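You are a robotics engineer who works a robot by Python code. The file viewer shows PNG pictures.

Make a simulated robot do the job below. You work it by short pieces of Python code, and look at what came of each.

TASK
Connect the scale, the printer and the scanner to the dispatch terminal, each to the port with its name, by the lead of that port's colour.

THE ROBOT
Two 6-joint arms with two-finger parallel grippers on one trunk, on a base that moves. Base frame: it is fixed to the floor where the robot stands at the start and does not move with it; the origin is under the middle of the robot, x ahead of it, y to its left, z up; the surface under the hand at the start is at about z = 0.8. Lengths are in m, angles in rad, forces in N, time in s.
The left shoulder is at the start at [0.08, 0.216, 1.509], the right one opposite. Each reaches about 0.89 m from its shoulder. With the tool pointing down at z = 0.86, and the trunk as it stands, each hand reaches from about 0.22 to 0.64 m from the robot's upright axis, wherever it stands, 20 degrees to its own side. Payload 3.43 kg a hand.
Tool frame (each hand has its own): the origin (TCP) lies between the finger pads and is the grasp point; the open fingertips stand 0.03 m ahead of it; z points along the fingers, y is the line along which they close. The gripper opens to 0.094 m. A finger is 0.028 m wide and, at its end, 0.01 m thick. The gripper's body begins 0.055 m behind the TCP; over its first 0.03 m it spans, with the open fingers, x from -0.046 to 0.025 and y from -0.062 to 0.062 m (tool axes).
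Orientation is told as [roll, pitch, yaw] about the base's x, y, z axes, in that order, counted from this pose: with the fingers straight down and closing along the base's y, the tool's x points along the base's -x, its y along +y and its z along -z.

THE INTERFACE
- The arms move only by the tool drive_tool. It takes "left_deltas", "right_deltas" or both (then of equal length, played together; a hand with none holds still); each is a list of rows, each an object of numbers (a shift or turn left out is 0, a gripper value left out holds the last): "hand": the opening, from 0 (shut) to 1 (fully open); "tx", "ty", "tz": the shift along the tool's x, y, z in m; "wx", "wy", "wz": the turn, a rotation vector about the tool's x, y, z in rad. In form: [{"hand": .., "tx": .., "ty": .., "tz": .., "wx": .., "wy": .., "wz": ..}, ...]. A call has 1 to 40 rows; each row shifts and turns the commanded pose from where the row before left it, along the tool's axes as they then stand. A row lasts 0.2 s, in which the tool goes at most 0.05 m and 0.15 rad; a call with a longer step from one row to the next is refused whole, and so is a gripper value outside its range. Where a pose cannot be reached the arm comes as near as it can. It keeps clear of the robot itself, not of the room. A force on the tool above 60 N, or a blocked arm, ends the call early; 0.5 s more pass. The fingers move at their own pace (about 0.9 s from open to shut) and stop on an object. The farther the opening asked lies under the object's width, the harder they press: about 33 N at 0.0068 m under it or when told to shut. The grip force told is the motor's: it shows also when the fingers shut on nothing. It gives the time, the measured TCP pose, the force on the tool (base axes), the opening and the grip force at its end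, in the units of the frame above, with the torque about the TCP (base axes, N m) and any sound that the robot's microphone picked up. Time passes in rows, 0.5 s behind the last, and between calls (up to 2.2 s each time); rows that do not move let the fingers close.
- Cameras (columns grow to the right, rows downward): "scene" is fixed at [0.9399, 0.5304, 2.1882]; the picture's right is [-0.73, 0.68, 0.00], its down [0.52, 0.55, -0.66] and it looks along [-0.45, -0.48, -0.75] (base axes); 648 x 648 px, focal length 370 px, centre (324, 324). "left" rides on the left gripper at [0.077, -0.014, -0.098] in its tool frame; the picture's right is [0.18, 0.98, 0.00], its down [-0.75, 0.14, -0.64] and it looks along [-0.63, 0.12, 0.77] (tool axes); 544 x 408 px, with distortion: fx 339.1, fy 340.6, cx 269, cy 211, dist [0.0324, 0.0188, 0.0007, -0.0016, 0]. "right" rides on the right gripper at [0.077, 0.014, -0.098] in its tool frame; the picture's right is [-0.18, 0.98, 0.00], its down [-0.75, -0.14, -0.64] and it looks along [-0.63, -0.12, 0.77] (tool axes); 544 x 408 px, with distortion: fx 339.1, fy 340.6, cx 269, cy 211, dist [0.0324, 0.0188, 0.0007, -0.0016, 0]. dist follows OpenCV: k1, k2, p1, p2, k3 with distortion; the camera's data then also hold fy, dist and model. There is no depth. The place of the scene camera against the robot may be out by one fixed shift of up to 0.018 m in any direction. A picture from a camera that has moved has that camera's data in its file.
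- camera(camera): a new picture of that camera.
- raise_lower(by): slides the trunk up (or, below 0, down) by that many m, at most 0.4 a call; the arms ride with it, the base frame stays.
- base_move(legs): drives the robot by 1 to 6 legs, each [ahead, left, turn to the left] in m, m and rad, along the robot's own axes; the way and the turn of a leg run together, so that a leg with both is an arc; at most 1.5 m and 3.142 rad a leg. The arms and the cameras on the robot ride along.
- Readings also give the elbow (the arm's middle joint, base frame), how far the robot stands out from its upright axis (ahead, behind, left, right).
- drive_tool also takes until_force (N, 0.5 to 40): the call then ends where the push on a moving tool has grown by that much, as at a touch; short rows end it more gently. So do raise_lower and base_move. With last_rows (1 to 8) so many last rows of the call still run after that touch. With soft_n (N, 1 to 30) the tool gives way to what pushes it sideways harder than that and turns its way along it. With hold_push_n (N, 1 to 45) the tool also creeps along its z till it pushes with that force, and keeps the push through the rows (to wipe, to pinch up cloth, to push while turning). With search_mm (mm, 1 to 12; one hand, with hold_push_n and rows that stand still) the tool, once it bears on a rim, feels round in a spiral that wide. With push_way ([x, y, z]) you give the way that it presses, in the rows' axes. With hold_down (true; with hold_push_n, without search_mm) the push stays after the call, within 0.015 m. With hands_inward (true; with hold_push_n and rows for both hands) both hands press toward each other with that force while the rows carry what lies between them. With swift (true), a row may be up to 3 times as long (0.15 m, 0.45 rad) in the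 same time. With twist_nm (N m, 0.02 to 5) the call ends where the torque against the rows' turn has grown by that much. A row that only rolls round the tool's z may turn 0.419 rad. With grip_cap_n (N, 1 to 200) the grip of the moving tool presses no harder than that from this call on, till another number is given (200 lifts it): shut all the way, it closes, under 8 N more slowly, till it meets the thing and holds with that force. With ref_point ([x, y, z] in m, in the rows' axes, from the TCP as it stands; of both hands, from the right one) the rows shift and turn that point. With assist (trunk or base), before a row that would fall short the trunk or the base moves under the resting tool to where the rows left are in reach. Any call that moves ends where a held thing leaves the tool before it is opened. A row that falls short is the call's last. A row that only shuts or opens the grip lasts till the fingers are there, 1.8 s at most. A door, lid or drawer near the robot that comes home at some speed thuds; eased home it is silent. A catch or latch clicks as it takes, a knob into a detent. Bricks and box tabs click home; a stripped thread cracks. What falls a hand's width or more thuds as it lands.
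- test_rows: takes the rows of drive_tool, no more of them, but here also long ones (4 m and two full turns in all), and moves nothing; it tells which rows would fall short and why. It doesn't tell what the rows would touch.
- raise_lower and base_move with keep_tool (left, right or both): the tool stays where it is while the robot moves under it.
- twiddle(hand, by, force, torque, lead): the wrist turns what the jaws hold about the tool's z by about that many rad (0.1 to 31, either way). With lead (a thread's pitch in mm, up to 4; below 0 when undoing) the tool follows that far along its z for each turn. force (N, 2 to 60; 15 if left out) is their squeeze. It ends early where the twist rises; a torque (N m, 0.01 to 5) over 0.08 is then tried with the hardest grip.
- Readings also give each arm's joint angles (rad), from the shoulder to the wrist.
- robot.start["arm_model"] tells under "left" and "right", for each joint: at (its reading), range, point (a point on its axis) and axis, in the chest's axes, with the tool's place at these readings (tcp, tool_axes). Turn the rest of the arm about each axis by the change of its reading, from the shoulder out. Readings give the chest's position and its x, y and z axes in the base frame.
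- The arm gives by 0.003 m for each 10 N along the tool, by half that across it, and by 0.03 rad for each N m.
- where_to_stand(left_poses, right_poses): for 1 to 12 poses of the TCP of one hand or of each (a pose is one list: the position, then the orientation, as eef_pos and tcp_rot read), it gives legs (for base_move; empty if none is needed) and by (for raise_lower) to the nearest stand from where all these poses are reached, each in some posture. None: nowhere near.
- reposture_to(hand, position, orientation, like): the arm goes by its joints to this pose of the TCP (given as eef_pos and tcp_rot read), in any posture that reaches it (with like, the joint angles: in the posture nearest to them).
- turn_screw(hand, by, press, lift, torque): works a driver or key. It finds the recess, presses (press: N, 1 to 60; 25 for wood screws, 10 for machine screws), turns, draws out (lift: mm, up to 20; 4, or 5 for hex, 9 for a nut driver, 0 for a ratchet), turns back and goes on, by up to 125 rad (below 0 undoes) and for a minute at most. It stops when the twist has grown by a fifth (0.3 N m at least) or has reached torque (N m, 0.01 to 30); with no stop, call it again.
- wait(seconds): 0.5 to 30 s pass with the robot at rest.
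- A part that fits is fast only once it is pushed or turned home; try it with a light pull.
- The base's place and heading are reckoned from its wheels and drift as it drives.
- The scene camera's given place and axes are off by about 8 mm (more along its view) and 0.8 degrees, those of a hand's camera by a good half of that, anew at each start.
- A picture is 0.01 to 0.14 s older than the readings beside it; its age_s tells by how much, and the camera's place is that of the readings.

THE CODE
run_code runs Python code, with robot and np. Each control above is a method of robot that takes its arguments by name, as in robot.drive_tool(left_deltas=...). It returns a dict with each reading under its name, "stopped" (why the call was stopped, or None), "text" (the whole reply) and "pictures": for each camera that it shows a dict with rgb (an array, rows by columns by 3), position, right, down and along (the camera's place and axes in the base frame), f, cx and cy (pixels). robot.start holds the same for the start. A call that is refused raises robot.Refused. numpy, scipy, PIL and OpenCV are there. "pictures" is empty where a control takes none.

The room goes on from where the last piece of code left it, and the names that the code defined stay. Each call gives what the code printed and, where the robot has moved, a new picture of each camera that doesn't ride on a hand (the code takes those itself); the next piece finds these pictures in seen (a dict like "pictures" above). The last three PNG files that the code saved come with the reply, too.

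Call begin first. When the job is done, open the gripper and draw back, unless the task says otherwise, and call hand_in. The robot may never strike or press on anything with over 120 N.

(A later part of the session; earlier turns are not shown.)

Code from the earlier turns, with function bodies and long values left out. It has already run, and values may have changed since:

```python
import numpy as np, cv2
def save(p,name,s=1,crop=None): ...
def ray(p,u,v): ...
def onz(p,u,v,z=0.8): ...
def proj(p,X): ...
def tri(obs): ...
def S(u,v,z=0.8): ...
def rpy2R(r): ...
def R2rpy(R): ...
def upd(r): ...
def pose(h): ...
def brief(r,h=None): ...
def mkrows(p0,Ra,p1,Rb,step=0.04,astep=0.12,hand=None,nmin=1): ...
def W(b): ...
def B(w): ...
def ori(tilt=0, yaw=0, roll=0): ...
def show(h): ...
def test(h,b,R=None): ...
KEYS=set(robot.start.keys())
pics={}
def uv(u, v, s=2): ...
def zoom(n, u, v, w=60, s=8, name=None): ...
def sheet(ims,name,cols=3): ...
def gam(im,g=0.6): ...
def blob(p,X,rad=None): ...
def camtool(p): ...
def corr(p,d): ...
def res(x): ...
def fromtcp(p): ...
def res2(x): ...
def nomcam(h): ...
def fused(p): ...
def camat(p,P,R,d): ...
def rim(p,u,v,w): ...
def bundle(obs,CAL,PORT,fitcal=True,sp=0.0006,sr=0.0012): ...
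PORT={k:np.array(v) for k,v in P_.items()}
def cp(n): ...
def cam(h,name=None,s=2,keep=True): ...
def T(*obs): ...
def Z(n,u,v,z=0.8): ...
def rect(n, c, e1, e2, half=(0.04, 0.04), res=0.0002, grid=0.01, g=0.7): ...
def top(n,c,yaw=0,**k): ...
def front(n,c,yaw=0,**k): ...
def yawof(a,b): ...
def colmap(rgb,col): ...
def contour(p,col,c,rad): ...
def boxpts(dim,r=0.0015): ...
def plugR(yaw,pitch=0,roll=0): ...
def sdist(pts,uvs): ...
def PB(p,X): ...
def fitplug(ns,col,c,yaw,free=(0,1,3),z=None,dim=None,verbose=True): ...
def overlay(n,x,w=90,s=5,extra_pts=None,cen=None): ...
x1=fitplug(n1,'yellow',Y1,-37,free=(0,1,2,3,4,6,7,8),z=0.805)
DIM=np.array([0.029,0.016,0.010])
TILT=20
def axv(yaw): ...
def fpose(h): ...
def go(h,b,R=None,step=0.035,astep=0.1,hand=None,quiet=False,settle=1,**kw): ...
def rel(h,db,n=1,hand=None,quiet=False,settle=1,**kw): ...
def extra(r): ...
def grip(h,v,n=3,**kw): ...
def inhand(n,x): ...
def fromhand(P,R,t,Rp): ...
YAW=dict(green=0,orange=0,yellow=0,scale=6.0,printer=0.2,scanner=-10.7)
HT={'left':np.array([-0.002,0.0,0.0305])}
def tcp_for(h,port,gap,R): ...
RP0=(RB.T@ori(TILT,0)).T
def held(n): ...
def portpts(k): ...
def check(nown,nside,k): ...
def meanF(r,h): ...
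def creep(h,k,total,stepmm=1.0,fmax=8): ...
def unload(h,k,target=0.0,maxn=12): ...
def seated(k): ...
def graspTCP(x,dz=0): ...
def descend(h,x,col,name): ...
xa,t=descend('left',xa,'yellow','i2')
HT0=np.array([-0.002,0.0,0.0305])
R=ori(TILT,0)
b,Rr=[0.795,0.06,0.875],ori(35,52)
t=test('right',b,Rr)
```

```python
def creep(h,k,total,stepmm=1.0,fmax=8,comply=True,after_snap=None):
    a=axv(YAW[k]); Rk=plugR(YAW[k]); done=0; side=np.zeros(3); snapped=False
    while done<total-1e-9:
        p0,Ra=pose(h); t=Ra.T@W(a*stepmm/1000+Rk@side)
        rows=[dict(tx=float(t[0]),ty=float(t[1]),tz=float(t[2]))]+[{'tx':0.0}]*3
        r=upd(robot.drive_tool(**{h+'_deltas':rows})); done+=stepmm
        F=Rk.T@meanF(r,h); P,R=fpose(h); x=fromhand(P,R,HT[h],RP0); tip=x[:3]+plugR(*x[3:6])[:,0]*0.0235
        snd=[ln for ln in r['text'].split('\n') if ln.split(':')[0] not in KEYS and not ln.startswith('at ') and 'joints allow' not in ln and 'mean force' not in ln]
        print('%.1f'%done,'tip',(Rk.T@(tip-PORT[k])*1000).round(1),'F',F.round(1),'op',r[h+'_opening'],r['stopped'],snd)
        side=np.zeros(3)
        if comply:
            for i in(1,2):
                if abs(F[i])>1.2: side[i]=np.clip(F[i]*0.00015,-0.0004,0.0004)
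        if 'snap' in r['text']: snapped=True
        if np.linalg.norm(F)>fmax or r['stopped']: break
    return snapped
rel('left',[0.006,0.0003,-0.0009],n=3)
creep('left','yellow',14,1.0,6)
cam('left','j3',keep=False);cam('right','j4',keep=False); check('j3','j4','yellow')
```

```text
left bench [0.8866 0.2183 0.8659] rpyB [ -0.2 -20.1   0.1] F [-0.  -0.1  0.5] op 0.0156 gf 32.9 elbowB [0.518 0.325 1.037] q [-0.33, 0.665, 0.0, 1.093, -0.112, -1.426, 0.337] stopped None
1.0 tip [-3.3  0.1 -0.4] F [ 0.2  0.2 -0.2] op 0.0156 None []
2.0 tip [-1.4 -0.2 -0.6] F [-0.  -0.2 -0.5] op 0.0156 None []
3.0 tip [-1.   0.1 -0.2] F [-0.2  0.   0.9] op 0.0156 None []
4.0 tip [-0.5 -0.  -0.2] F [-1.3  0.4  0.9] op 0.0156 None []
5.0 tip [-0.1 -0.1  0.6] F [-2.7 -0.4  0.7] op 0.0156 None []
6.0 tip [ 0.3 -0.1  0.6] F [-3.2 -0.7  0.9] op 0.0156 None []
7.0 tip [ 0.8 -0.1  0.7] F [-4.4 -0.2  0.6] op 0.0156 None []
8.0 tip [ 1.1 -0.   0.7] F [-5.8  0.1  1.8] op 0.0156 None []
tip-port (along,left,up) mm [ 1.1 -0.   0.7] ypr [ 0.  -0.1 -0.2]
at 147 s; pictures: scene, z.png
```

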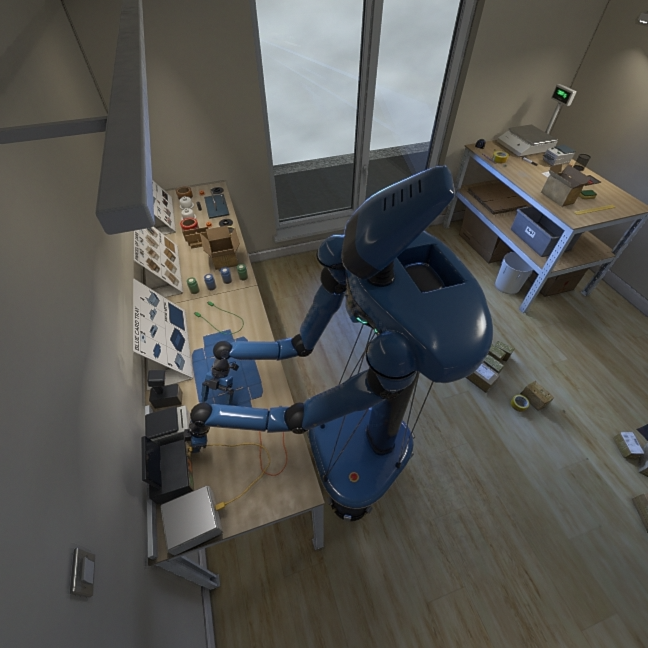

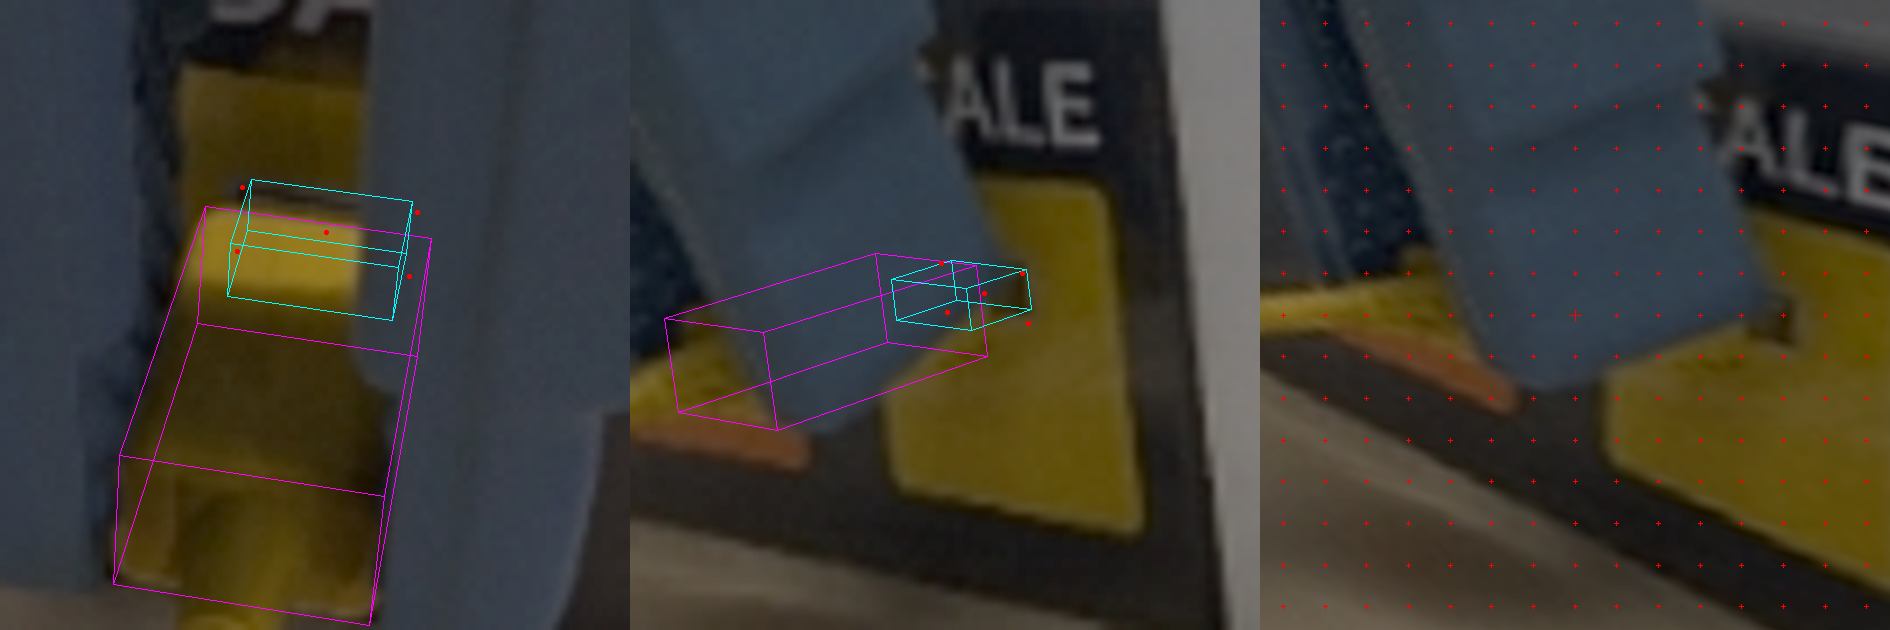

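```python
sn=creep('left','yellow',20,1.0,13); print(sn)
cam('left','j3',keep=False);cam('right','j4',keep=False); check('j3','j4','yellow')
```

```text
1.0 tip [ 2.3 -0.5  0.5] F [-6.5  0.9  1.8] op 0.0156 None []
2.0 tip [2.9 0.1 0.9] F [-7.7  0.3  1.1] op 0.0156 None []
3.0 tip [3.6 0.3 0.3] F [-9.4  0.8  0.9] op 0.0156 None []
4.0 tip [ 4.  -0.1  0.2] F [-10.2  -0.5   1.1] op 0.0156 None []
5.0 tip [4.6 0.5 0.9] F [-11.2   0.8   1.5] op 0.0156 None []
6.0 tip [4.9 0.4 0.9] F [-11.9   0.4   2. ] op 0.0156 None []
7.0 tip [ 7.3 -0.   0.8] F [-8.9  0.4  1.3] op 0.0156 None ['heard: snap']
8.0 tip [7.6 0.2 0.5] F [-9.1 -0.2  1.5] op 0.0156 None []
9.0 tip [8.1 0.8 0.5] F [-9.9 -0.3 -0.5] op 0.0156 None []
10.0 tip [ 8.2 -0.2  0.3] F [-12.5   0.2  -0.5] op 0.0156 None []
11.0 tip [7.8 0.4 0.3] F [-14.6   1.1   0.3] op 0.0156 None []
True
tip-port (along,left,up) mm [7.8 0.4 0.3] ypr [-0.1 -0.9  0.3]
at 157 s; pictures: scene, z.png
```

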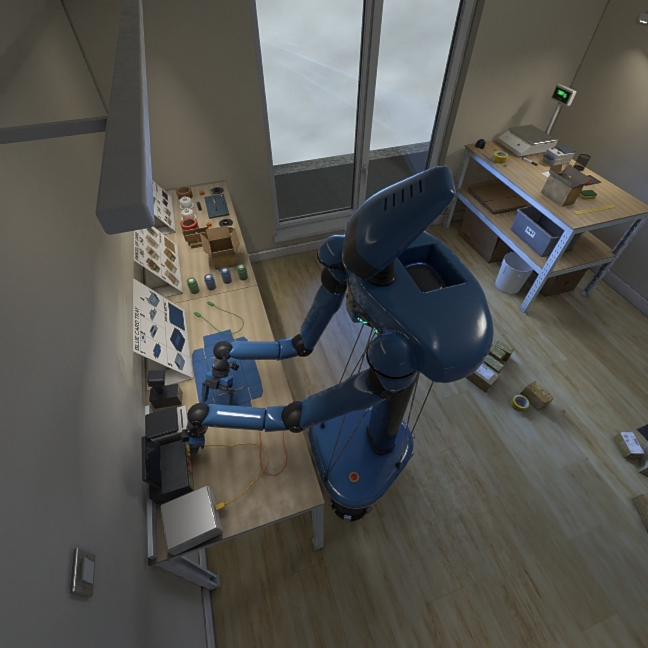

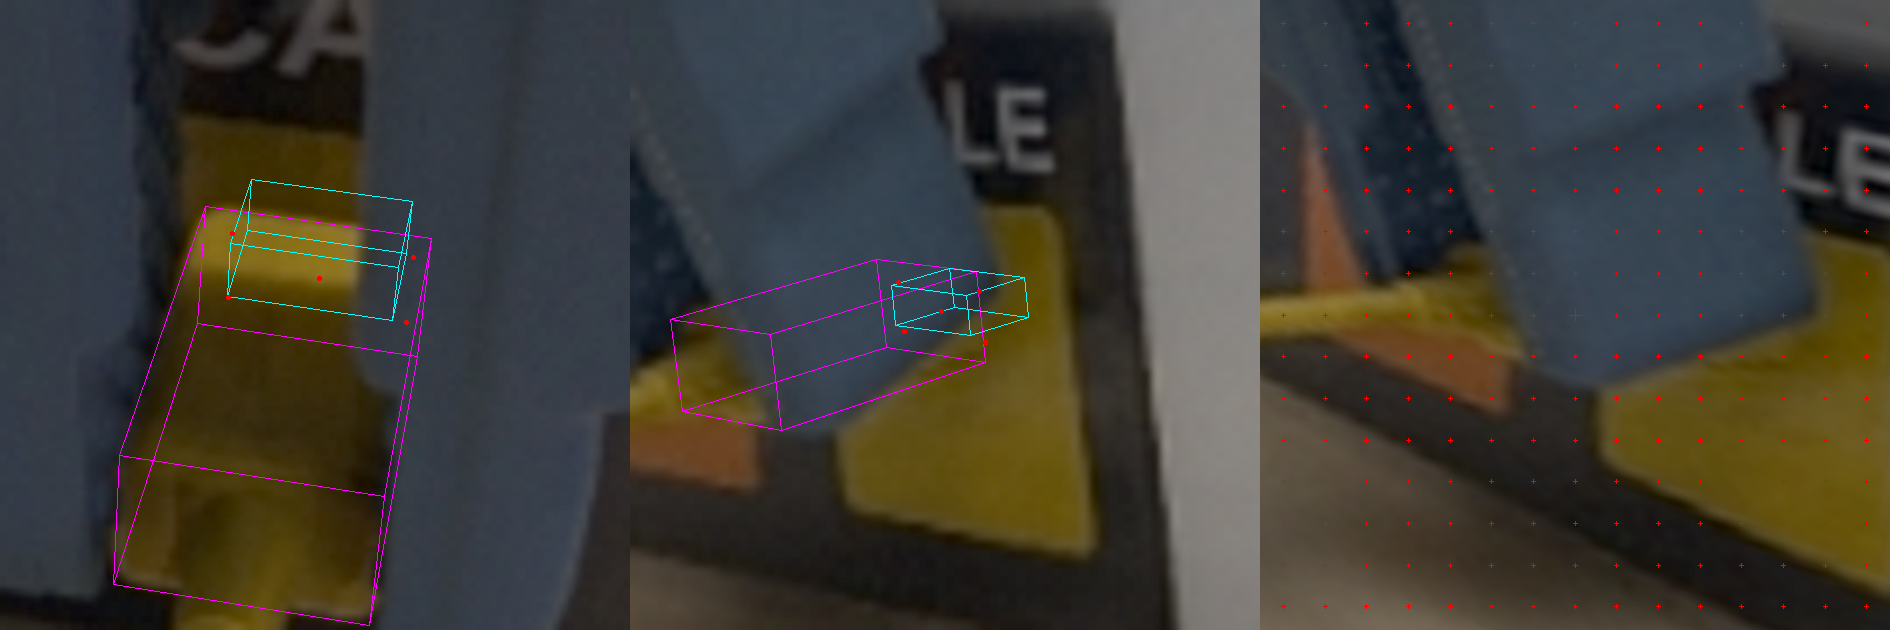

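```python
def unload(h,k,target=0.0,maxn=12,tol=0.9):
    Rk=plugR(YAW[k]); r=upd(robot.wait(seconds=0.6))
    for i in range(maxn):
        F=Rk.T@meanF(r,h); e=F-np.array([target,0,0])
        P,R=fpose(h); x=fromhand(P,R,HT[h],RP0); tip=x[:3]+plugR(*x[3:6])[:,0]*0.0235
        print('tip',(Rk.T@(tip-PORT[k])*1000).round(1),'F',F.round(1))
        if np.abs(e).max()<tol: break
        d=np.clip(e*np.array([0.00035,0.00015,0.00015]),-0.002,0.002)
        p0,Ra=pose(h); t=Ra.T@W(Rk@d)
        r=upd(robot.drive_tool(**{h+'_deltas':[dict(tx=float(t[0]),ty=float(t[1]),tz=float(t[2]))]+[{'tx':0.0}]*4}))
        if 'heard' in r['text']: extra(r)
def finish(h,k):
    unload(h,k,2.0); print('neutral'); unload(h,k,-0.5)
    grip(h,0.33,n=2)
    rel(h,-axv(YAW[k])*0.012+np.array([0,0,0.035]),n=4)
    rel(h,-axv(YAW[k])*0.04+np.array([0,0,0.01]),n=3)
finish('left','yellow')
cam('left','j5');cam('right','j6',keep=False)
sheet([overlay('j5',seated('yellow'),w=80,s=7),overlay('j6',seated('yellow'),w=70,s=8),gam(zoom('j6',490,380,70,8))],'z.png')
```

```text
tip [7.8 0.4 0.3] F [-14.9   1.1   0. ]
tip [8.1 0.3 0.5] F [-11.   -0.3  -0.3]
tip [7.9 0.5 0.3] F [-5.8 -0.3 -0.1]
tip [8.  0.5 0.6] F [-1.2 -0.  -1.6]
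tip [8.5 0.5 0.7] F [ 0.6 -0.7 -1.9]
tip [8.4 0.5 0.6] F [ 1.8 -0.4 -1. ]
tip [8.4 0.5 0.6] F [ 1.9 -0.9 -1.1]
tip [7.5 0.6 1.3] F [2.6 0.6 0.7]
neutral
tip [7.5 0.6 1.2] F [3.1 0.7 0.7]
tip [8.5 0.5 0.6] F [ 0.1 -0.  -0.3]
left bench [0.8975 0.2193 0.8683] rpyB [  0.4 -20.1  -0.1] F [0.9 0.1 0.2] op 0.0308 gf 0.1 elbowB [0.526 0.32  1.048] q [-0.326, 0.707, 0.0, 1.021, -0.119, -1.396, 0.335] stopped None
  >> left_mean force: [-0.29, -0.13, -0.19]
  >> right_mean force: [-0.04, 0.0, -0.08]
left bench [0.8849 0.2197 0.9032] rpyB [  0.3 -20.2  -0.1] F [-0.4 -0.5 -0.9] op 0.0308 gf 0.1 elbowB [0.518 0.324 1.041] q [-0.332, 0.675, 0.0, 1.187, -0.119, -1.529, 0.323] stopped None
left bench [0.8448 0.2181 0.9113] rpyB [  0.3 -20.2  -0.1] F [-0.4 -0.3 -0.1] op 0.0308 gf 0.0 elbowB [0.485 0.326 1.015] q [-0.358, 0.569, 0.0, 1.403, -0.127, -1.642, 0.333] stopped None
at 170 s; pictures: scene, j5.png, z.png
```

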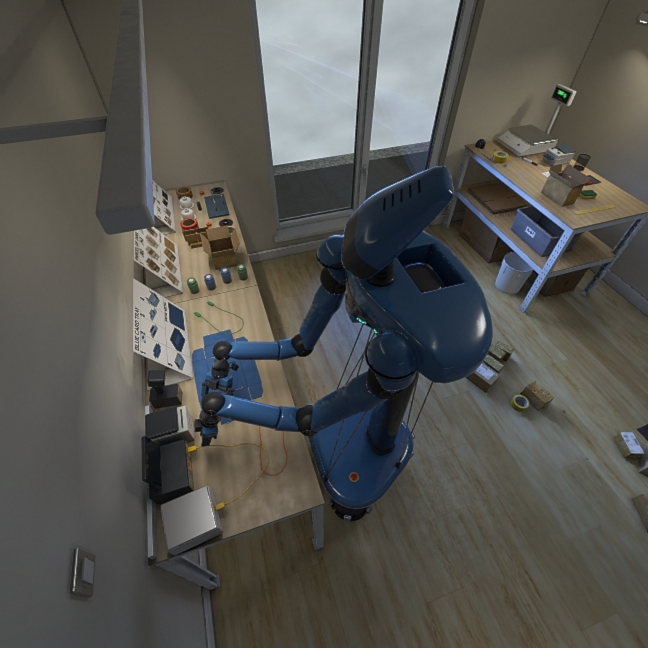

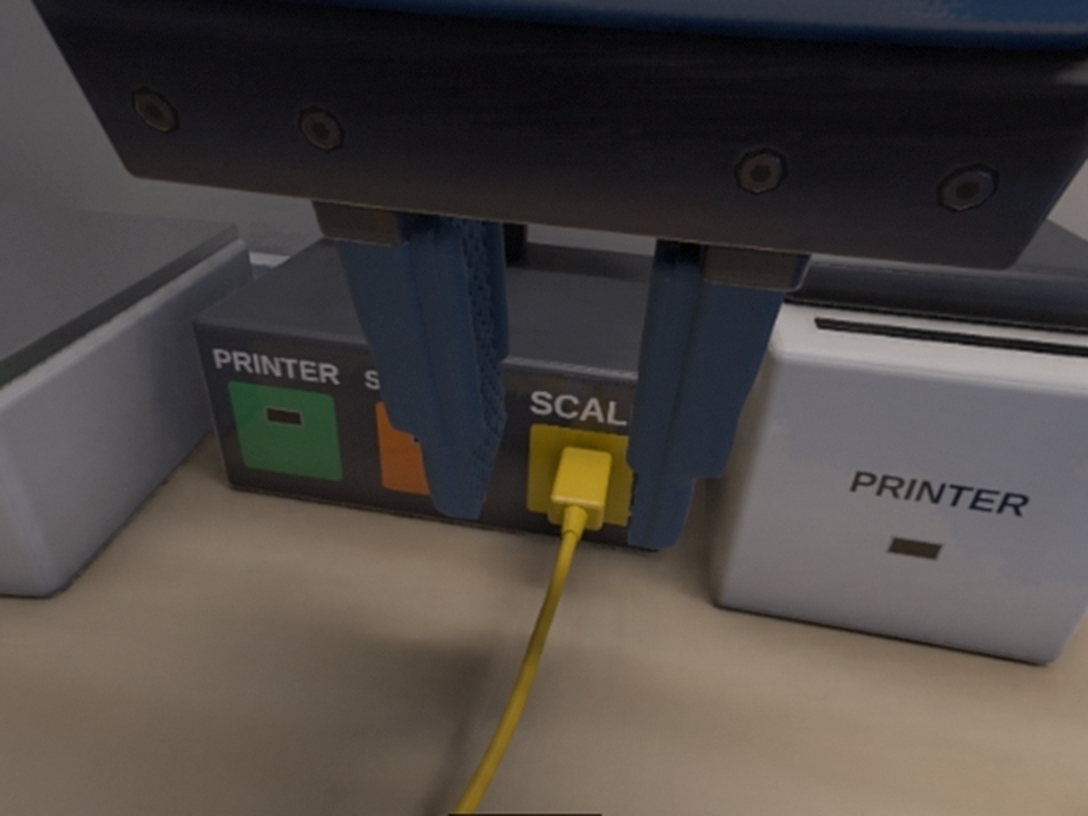

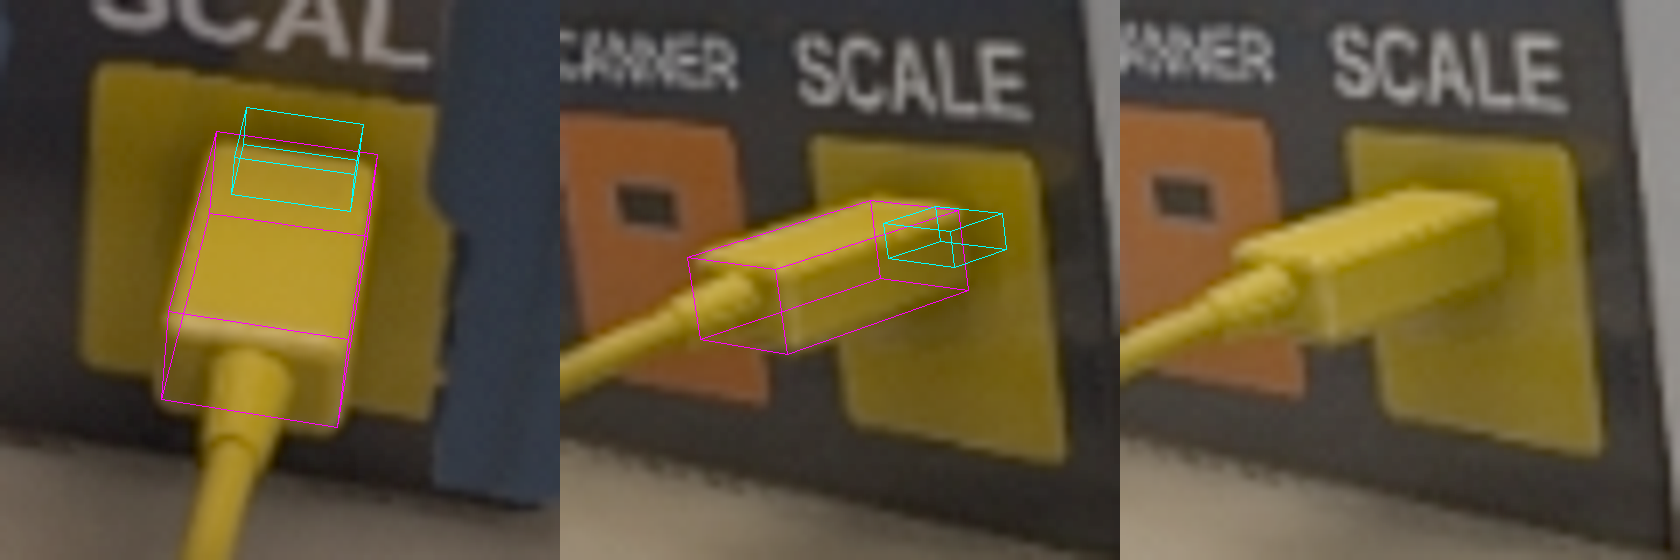

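```python
go('right',[0.76,-0.18,0.93],ori(30,10))
go('left',[0.74,0.24,0.92],ori(20,-45))
for b in ([0.66,0.17,0.90],[0.66,0.15,0.834],[0.57,0.15,0.834],[0.57,0.15,0.88]):
    print(b,test('left',b,ori(20,-90)))
```

```text
right bench [ 0.7622 -0.1777  0.928 ] rpyB [  0.3 -29.6  10. ] F [-0.3  0.5  0.3] op 0.094 gf 0.0 elbowB [ 0.402 -0.079  0.962] q [0.414, 0.297, 0.0, 1.854, 0.29, -1.707, -0.492] stopped None
left bench [0.7398 0.2395 0.9228] rpyB [ -0.  -20.  -45.3] F [-0.3  0.2  0.2] op 0.0308 gf 0.0 elbowB [0.418 0.367 0.965] q [-0.271, 0.314, 0.0, 1.855, 0.176, -1.857, -0.436] stopped None
[0.66, 0.17, 0.9] every row is in reach
[0.66, 0.15, 0.834] every row is in reach
[0.57, 0.15, 0.834] every row is in reach
[0.57, 0.15, 0.88] every row is in reach
at 175 s; pictures: scene
```

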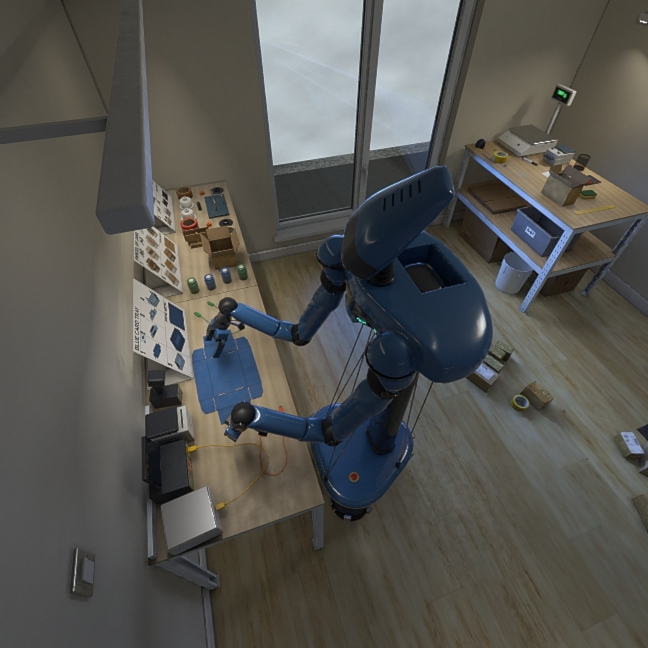

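```python
go('left',[0.65,0.19,0.90],ori(20,-80),hand=0.42)
cam('left','k1')
sn_=robot.camera(camera='scene')['pictures']['scene']; save(sn_,'sc.png',4,(130,370,330,570))
```

```text
left bench [0.6491 0.1897 0.8994] rpyB [  0.3 -20.1 -79.8] F [-0.1 -0.4 -0.3] op 0.0395 gf 0.1 elbowB [0.372 0.367 0.951] q [-0.389, 0.185, 0.0, 1.962, 0.307, -1.93, -0.855] stopped None
at 177 s; pictures: scene, k1.png, sc.png
```

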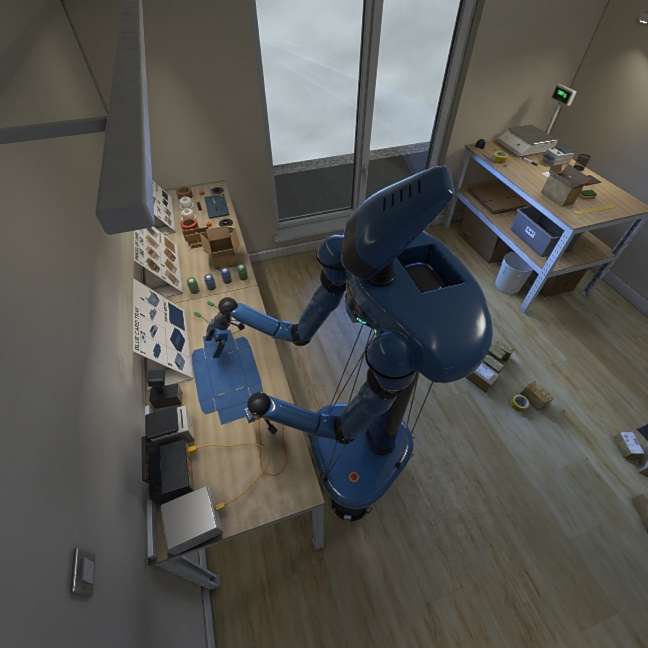

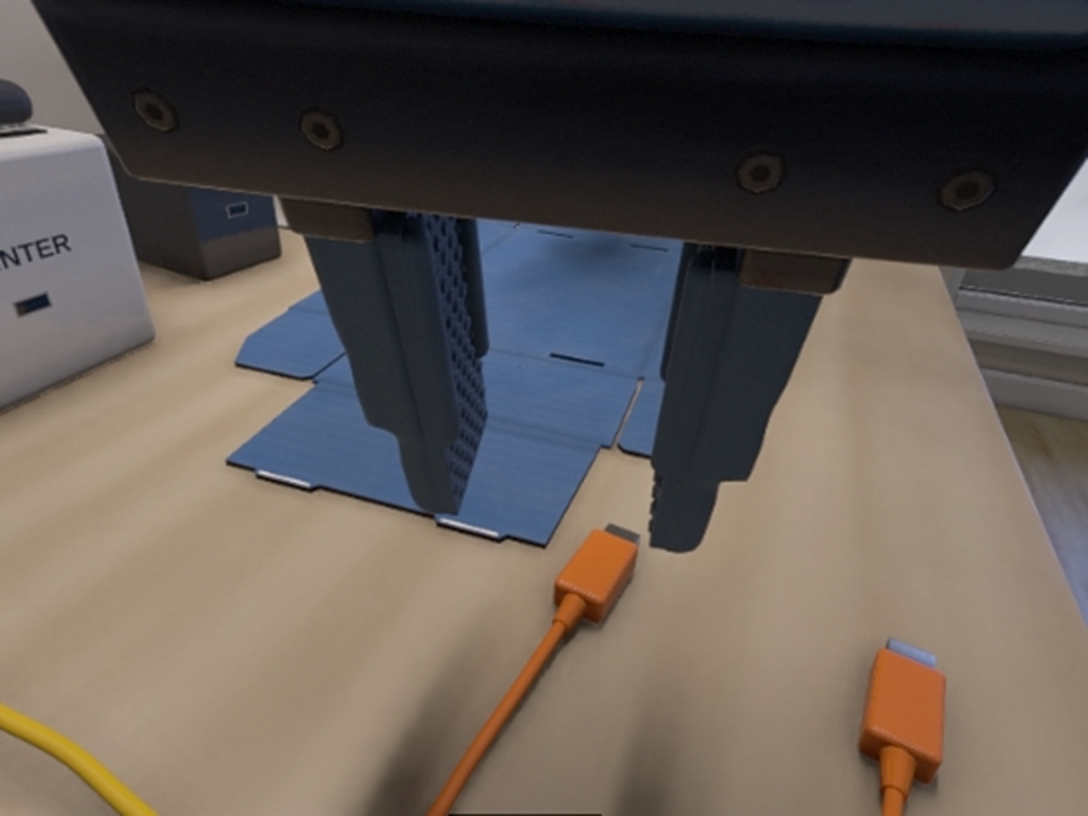

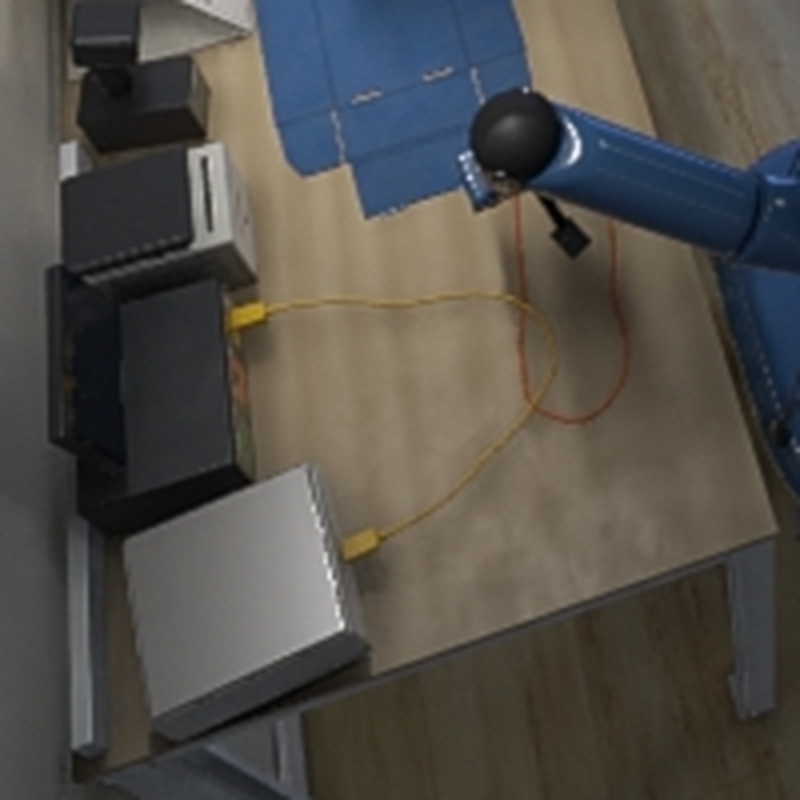

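```python
def initplug(n,front,rear):
    a=Z(n,*front,0.81);b=Z(n,*rear,0.81); d=a-b; c=(a+b)/2
    return np.array([c[0],c[1],0.805,np.degrees(np.arctan2(d[1],d[0])),0,0,*DIM])
o1=initplug('k1',(616,536),(580,592)); o2=initplug('k1',(912,660),(900,740)); print(o1,o2)
o1=fitplug(['k1'],'orange',o1,o1[3],z=0.805); o2=fitplug(['k1'],'orange',o2,o2[3],z=0.805)
go('left',graspTCP(o1,0.04),ori(TILT,o1[3]),hand=0.42)
cam('left','k2')
o1=fitplug(['k1','k2'],'orange',o1,o1[3],z=0.805)
sheet([overlay('k1',o1),overlay('k1',o2),overlay('k2',o1)],'z.png')
```

```text
[  0.6487   0.1396   0.805  -97.2692   0.       0.       0.029    0.016
   0.01  ] [   0.561     0.154     0.805  -100.9435    0.        0.        0.029
    0.016     0.01  ]
plug [  0.6494   0.1389   0.805  -99.7394   0.       0.       0.029    0.016
   0.01  ] rms 0.43 [103]
plug [  0.5605   0.1542   0.805  -98.5429   0.       0.       0.029    0.016
   0.01  ] rms 0.31 [148]
left bench [0.652  0.1517 0.8746] rpyB [ -0.6 -20.1 -99.9] F [ 0.1 -0.5  0.6] op 0.0395 gf 0.1 elbowB [0.392 0.351 0.961] q [-0.438, 0.267, 0.0, 1.768, 0.361, -1.922, -1.154] stopped None
plug [  0.6495   0.1386   0.805  -99.9372   0.       0.       0.029    0.016
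   0.01  ] rms 0.48 [103, 136]
at 178 s; pictures: scene, k2.png, z.png
```

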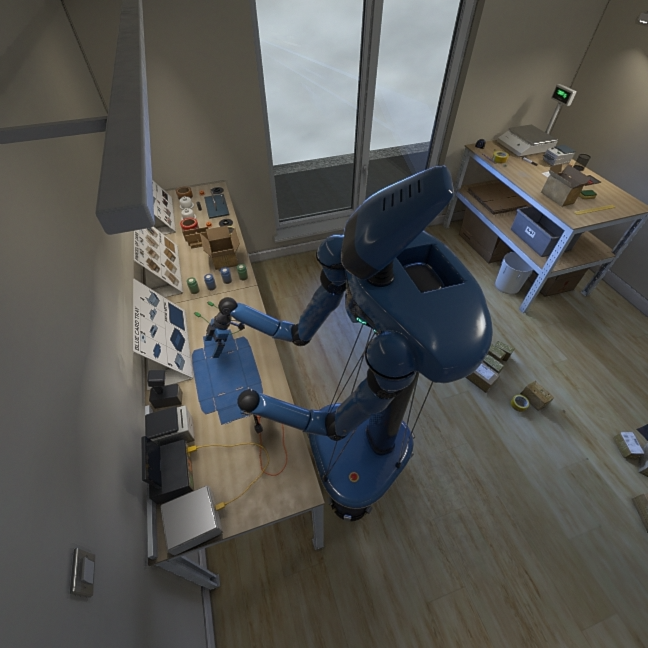

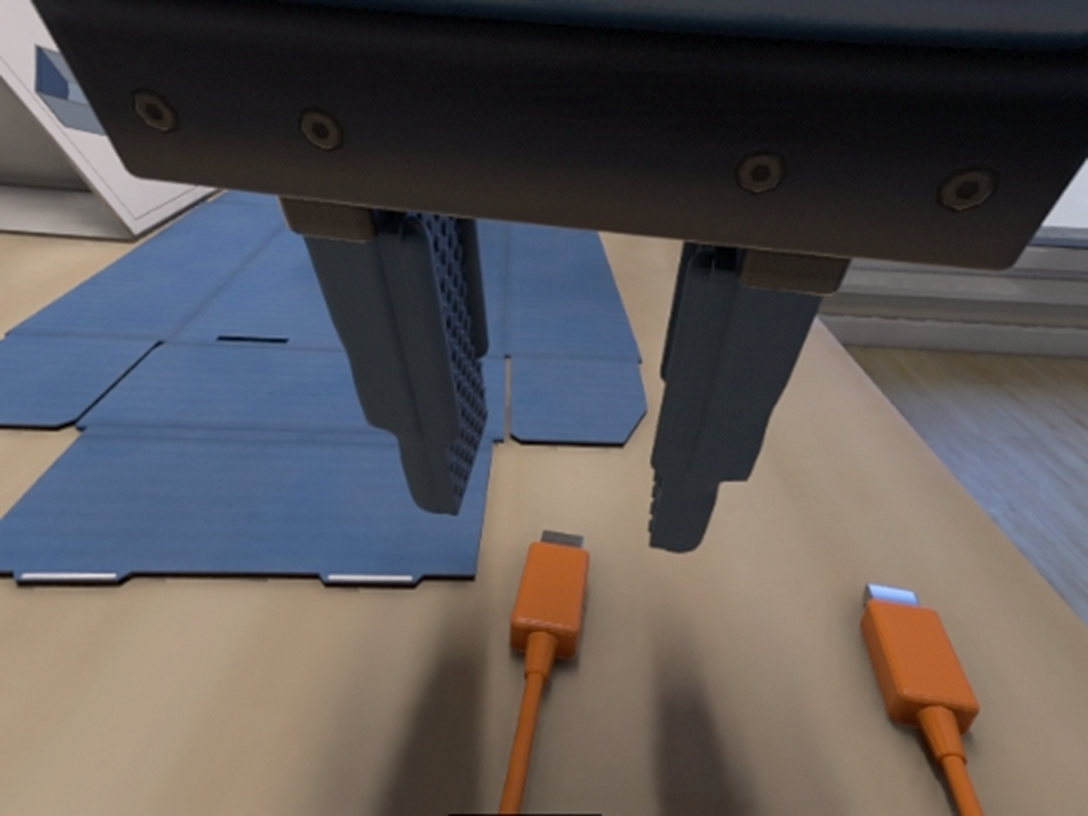

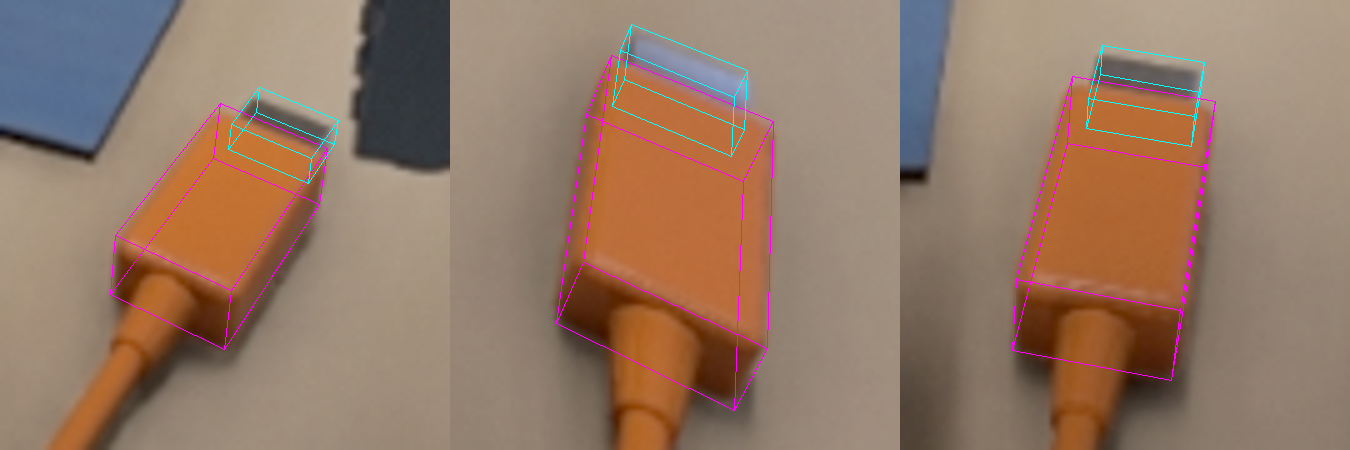

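```python
def descend(h,x,col,name,op=0.36):
    go(h,graspTCP(x,0.006),ori(TILT,x[3]),step=0.015,hand=op,quiet=True)
    pics[name]=cam(h); xa=fitplug([name],col,x,x[3],z=0.805)
    P,R=fused(pics[name]); d=graspTCP(xa)-B(P); print('corr',d); d[2]=0
    assert np.linalg.norm(d)<0.008
    rel(h,d,quiet=True)
    rel(h,[0,0,-0.011],n=11,settle=0,until_force=2.5)
    rel(h,[0,0,0.0012],quiet=True)
    cam(h,name,keep=False); xa=fitplug([name],col,xa,xa[3],z=0.805)
    t,_=inhand(name,xa); print('in tool',t)
    return xa,t
xa,t=descend('left',o1,'orange','k3')
grip('left',0.0)
rel('left',[0,0.003,0.05],n=5)
cam('left','k4')
sheet([overlay('k3',xa),overlay('i3',held('i3')),overlay('k4',held('k4'))],'z.png')
```

```text
plug [   0.6491    0.1381    0.805  -100.4932    0.        0.        0.029
    0.016     0.01  ] rms 0.68 [126]
corr [ 0.0004 -0.0017 -0.0063]
left bench [0.6539 0.1499 0.8325] rpyB [ -0.1 -20.1 -99.6] F [-0.6  0.4  0.9] op 0.0339 gf 0.1 elbowB [0.385 0.357 0.955] q [-0.443, 0.234, 0.0, 1.674, 0.346, -1.792, -1.192] stopped stopped in row 11 (left hand): the force on the tool changed by as much as was asked; the commanded pose now lies on the row's line, as far along as the tool got
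  >> stopped in row 11 (left hand): the force on the tool changed by as much as was asked; the commanded pose now lies on the row's line, as far along as the tool got
plug [   0.6494    0.1387    0.805  -100.4016    0.        0.        0.029
    0.016     0.01  ] rms 0.74 [129]
in tool [-0.0021 -0.0018  0.03  ]
left bench [0.6539 0.1505 0.8333] rpyB [ -0.1 -20.1 -99.6] F [-0.3  0.2  0.6] op 0.0157 gf 33.2 elbowB [0.385 0.357 0.955] q [-0.443, 0.234, 0.0, 1.677, 0.346, -1.798, -1.19] stopped None
  >> left_mean force: [-0.26, 0.04, 0.49]
  >> right_mean force: [-0.13, 0.17, -0.31]
left bench [0.6532 0.1539 0.8825] rpyB [ -0.1 -20.1 -99.6] F [ 0.4  0.5 -0.1] op 0.0157 gf 33.2 elbowB [0.397 0.349 0.961] q [-0.438, 0.271, 0.0, 1.789, 0.361, -1.936, -1.141] stopped None
at 185 s; pictures: scene, k4.png, z.png
```

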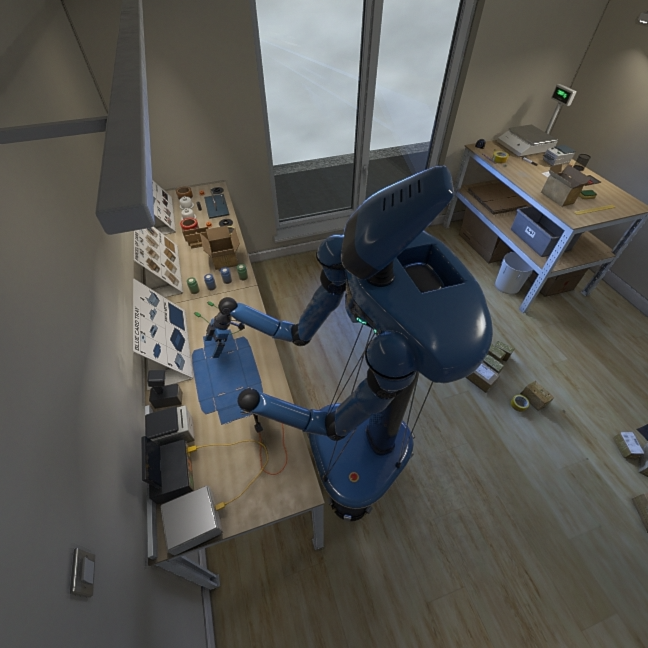

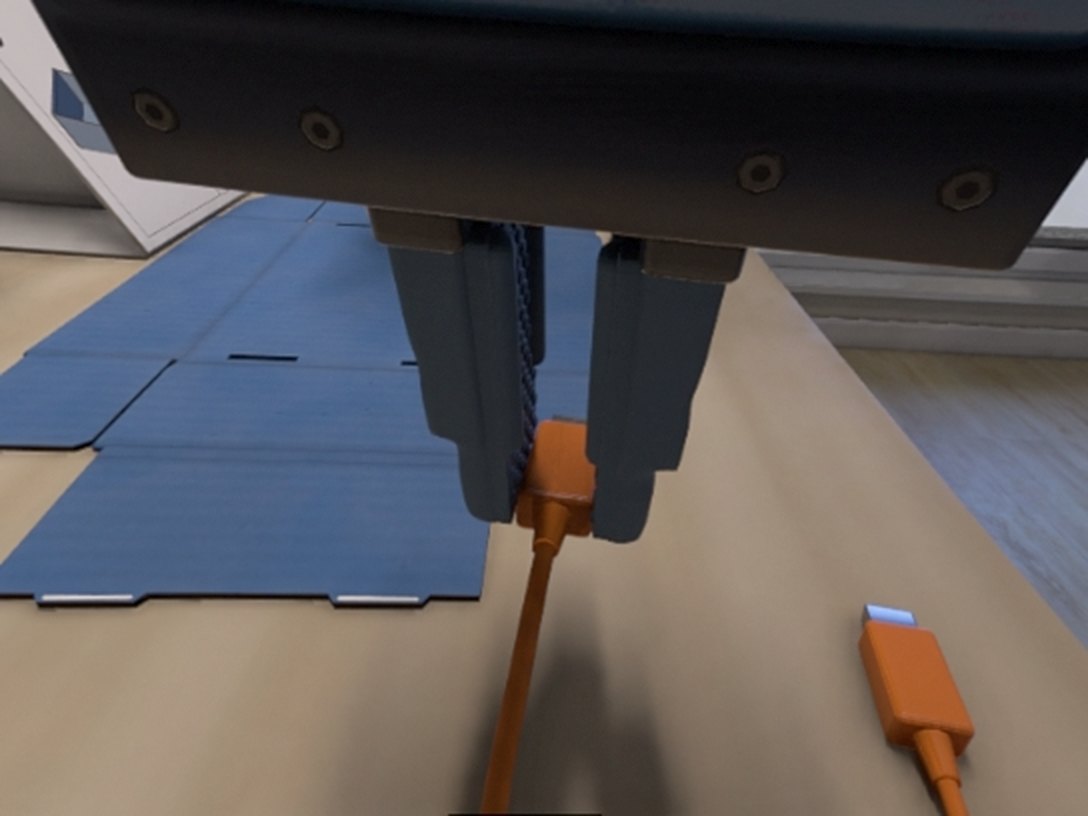

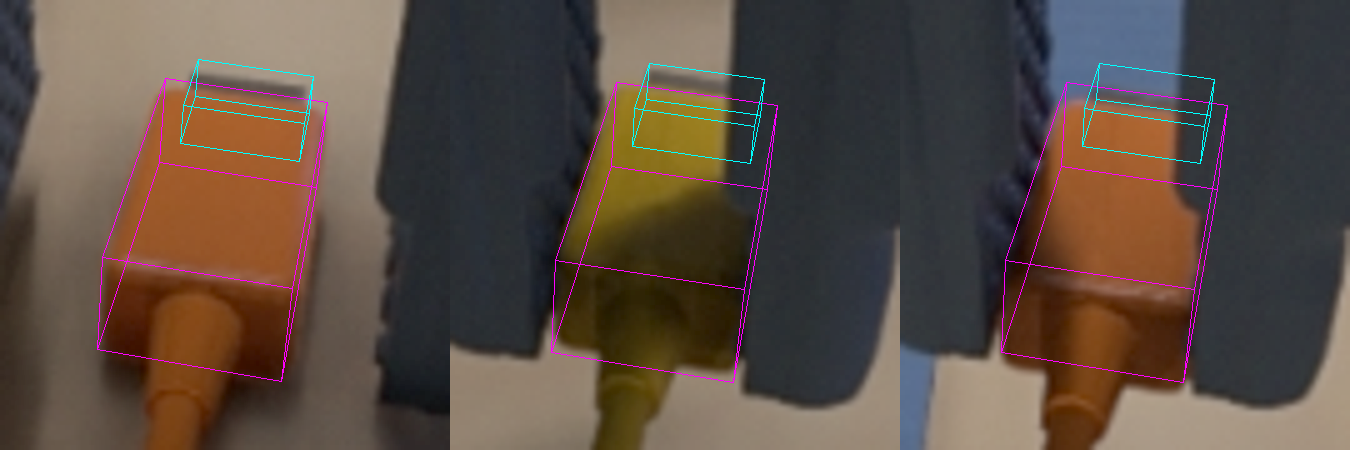

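```python
HT['left']=HT0+RP0@np.array([-0.0004,0,-0.00035])
R=ori(TILT,0)
go('left',[0.73,0.19,0.885],ori(TILT,-60),step=0.012,astep=0.08)
go('left',[0.80,0.265,0.885],ori(TILT,-15),step=0.012,astep=0.08)
go('left',tcp_for('left','orange',0.03,R),R,step=0.012,astep=0.08)
go('left',tcp_for('left','orange',0.010,R),R,step=0.01)
go('right',[0.78,0.0,0.91],ori(35,40),quiet=True)
b,Rr=[0.81,0.10,0.89],ori(32,58)
t=test('right',b,Rr); print(t)
if 'every' in t: go('right',b,Rr)
cam('left','m1');cam('right','m2'); check('m1','m2','orange')
```

```text
left bench [0.7321 0.1904 0.8874] rpyB [  0.3 -20.2 -60.4] F [ 0.  -0.3  0. ] op 0.0157 gf 32.9 elbowB [0.413 0.356 0.965] q [-0.351, 0.318, 0.0, 1.731, 0.225, -1.766, -0.62] stopped None
left bench [0.7992 0.2662 0.8863] rpyB [ -0.1 -19.8 -14.8] F [0.1 0.4 0. ] op 0.0157 gf 33.1 elbowB [0.441 0.367 0.976] q [-0.26, 0.384, 0.0, 1.63, -0.002, -1.665, 0.005] stopped None
left bench [0.8604 0.272  0.8675] rpyB [  0.2 -19.9  -0.2] F [-0.1 -0.2  0.4] op 0.0157 gf 32.9 elbowB [0.484 0.354 1.009] q [-0.251, 0.538, 0.0, 1.318, -0.093, -1.518, 0.244] stopped None
left bench [0.8801 0.2746 0.8688] rpyB [ -0.5 -20.3   0.5] F [ 0.1  0.2 -0.7] op 0.0157 gf 33.4 elbowB [0.5   0.351 1.021] q [-0.236, 0.588, 0.0, 1.232, -0.08, -1.477, 0.243] stopped None
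every row is in reach
right bench [0.8065 0.0988 0.892 ] rpyB [ -0.2 -32.2  58.6] F [-1.3  0.4  0.3] op 0.094 gf 0.1 elbowB [ 0.444 -0.012  0.977] q [-0.072, 0.382, 0.0, 1.583, 0.445, -1.611, -0.855] stopped None
tip-port (along,left,up) mm [-10.1   0.7   0.6] ypr [ 0.4  0.3 -0.3]
at 196 s; pictures: scene, m1.png, m2.png, z.png
```

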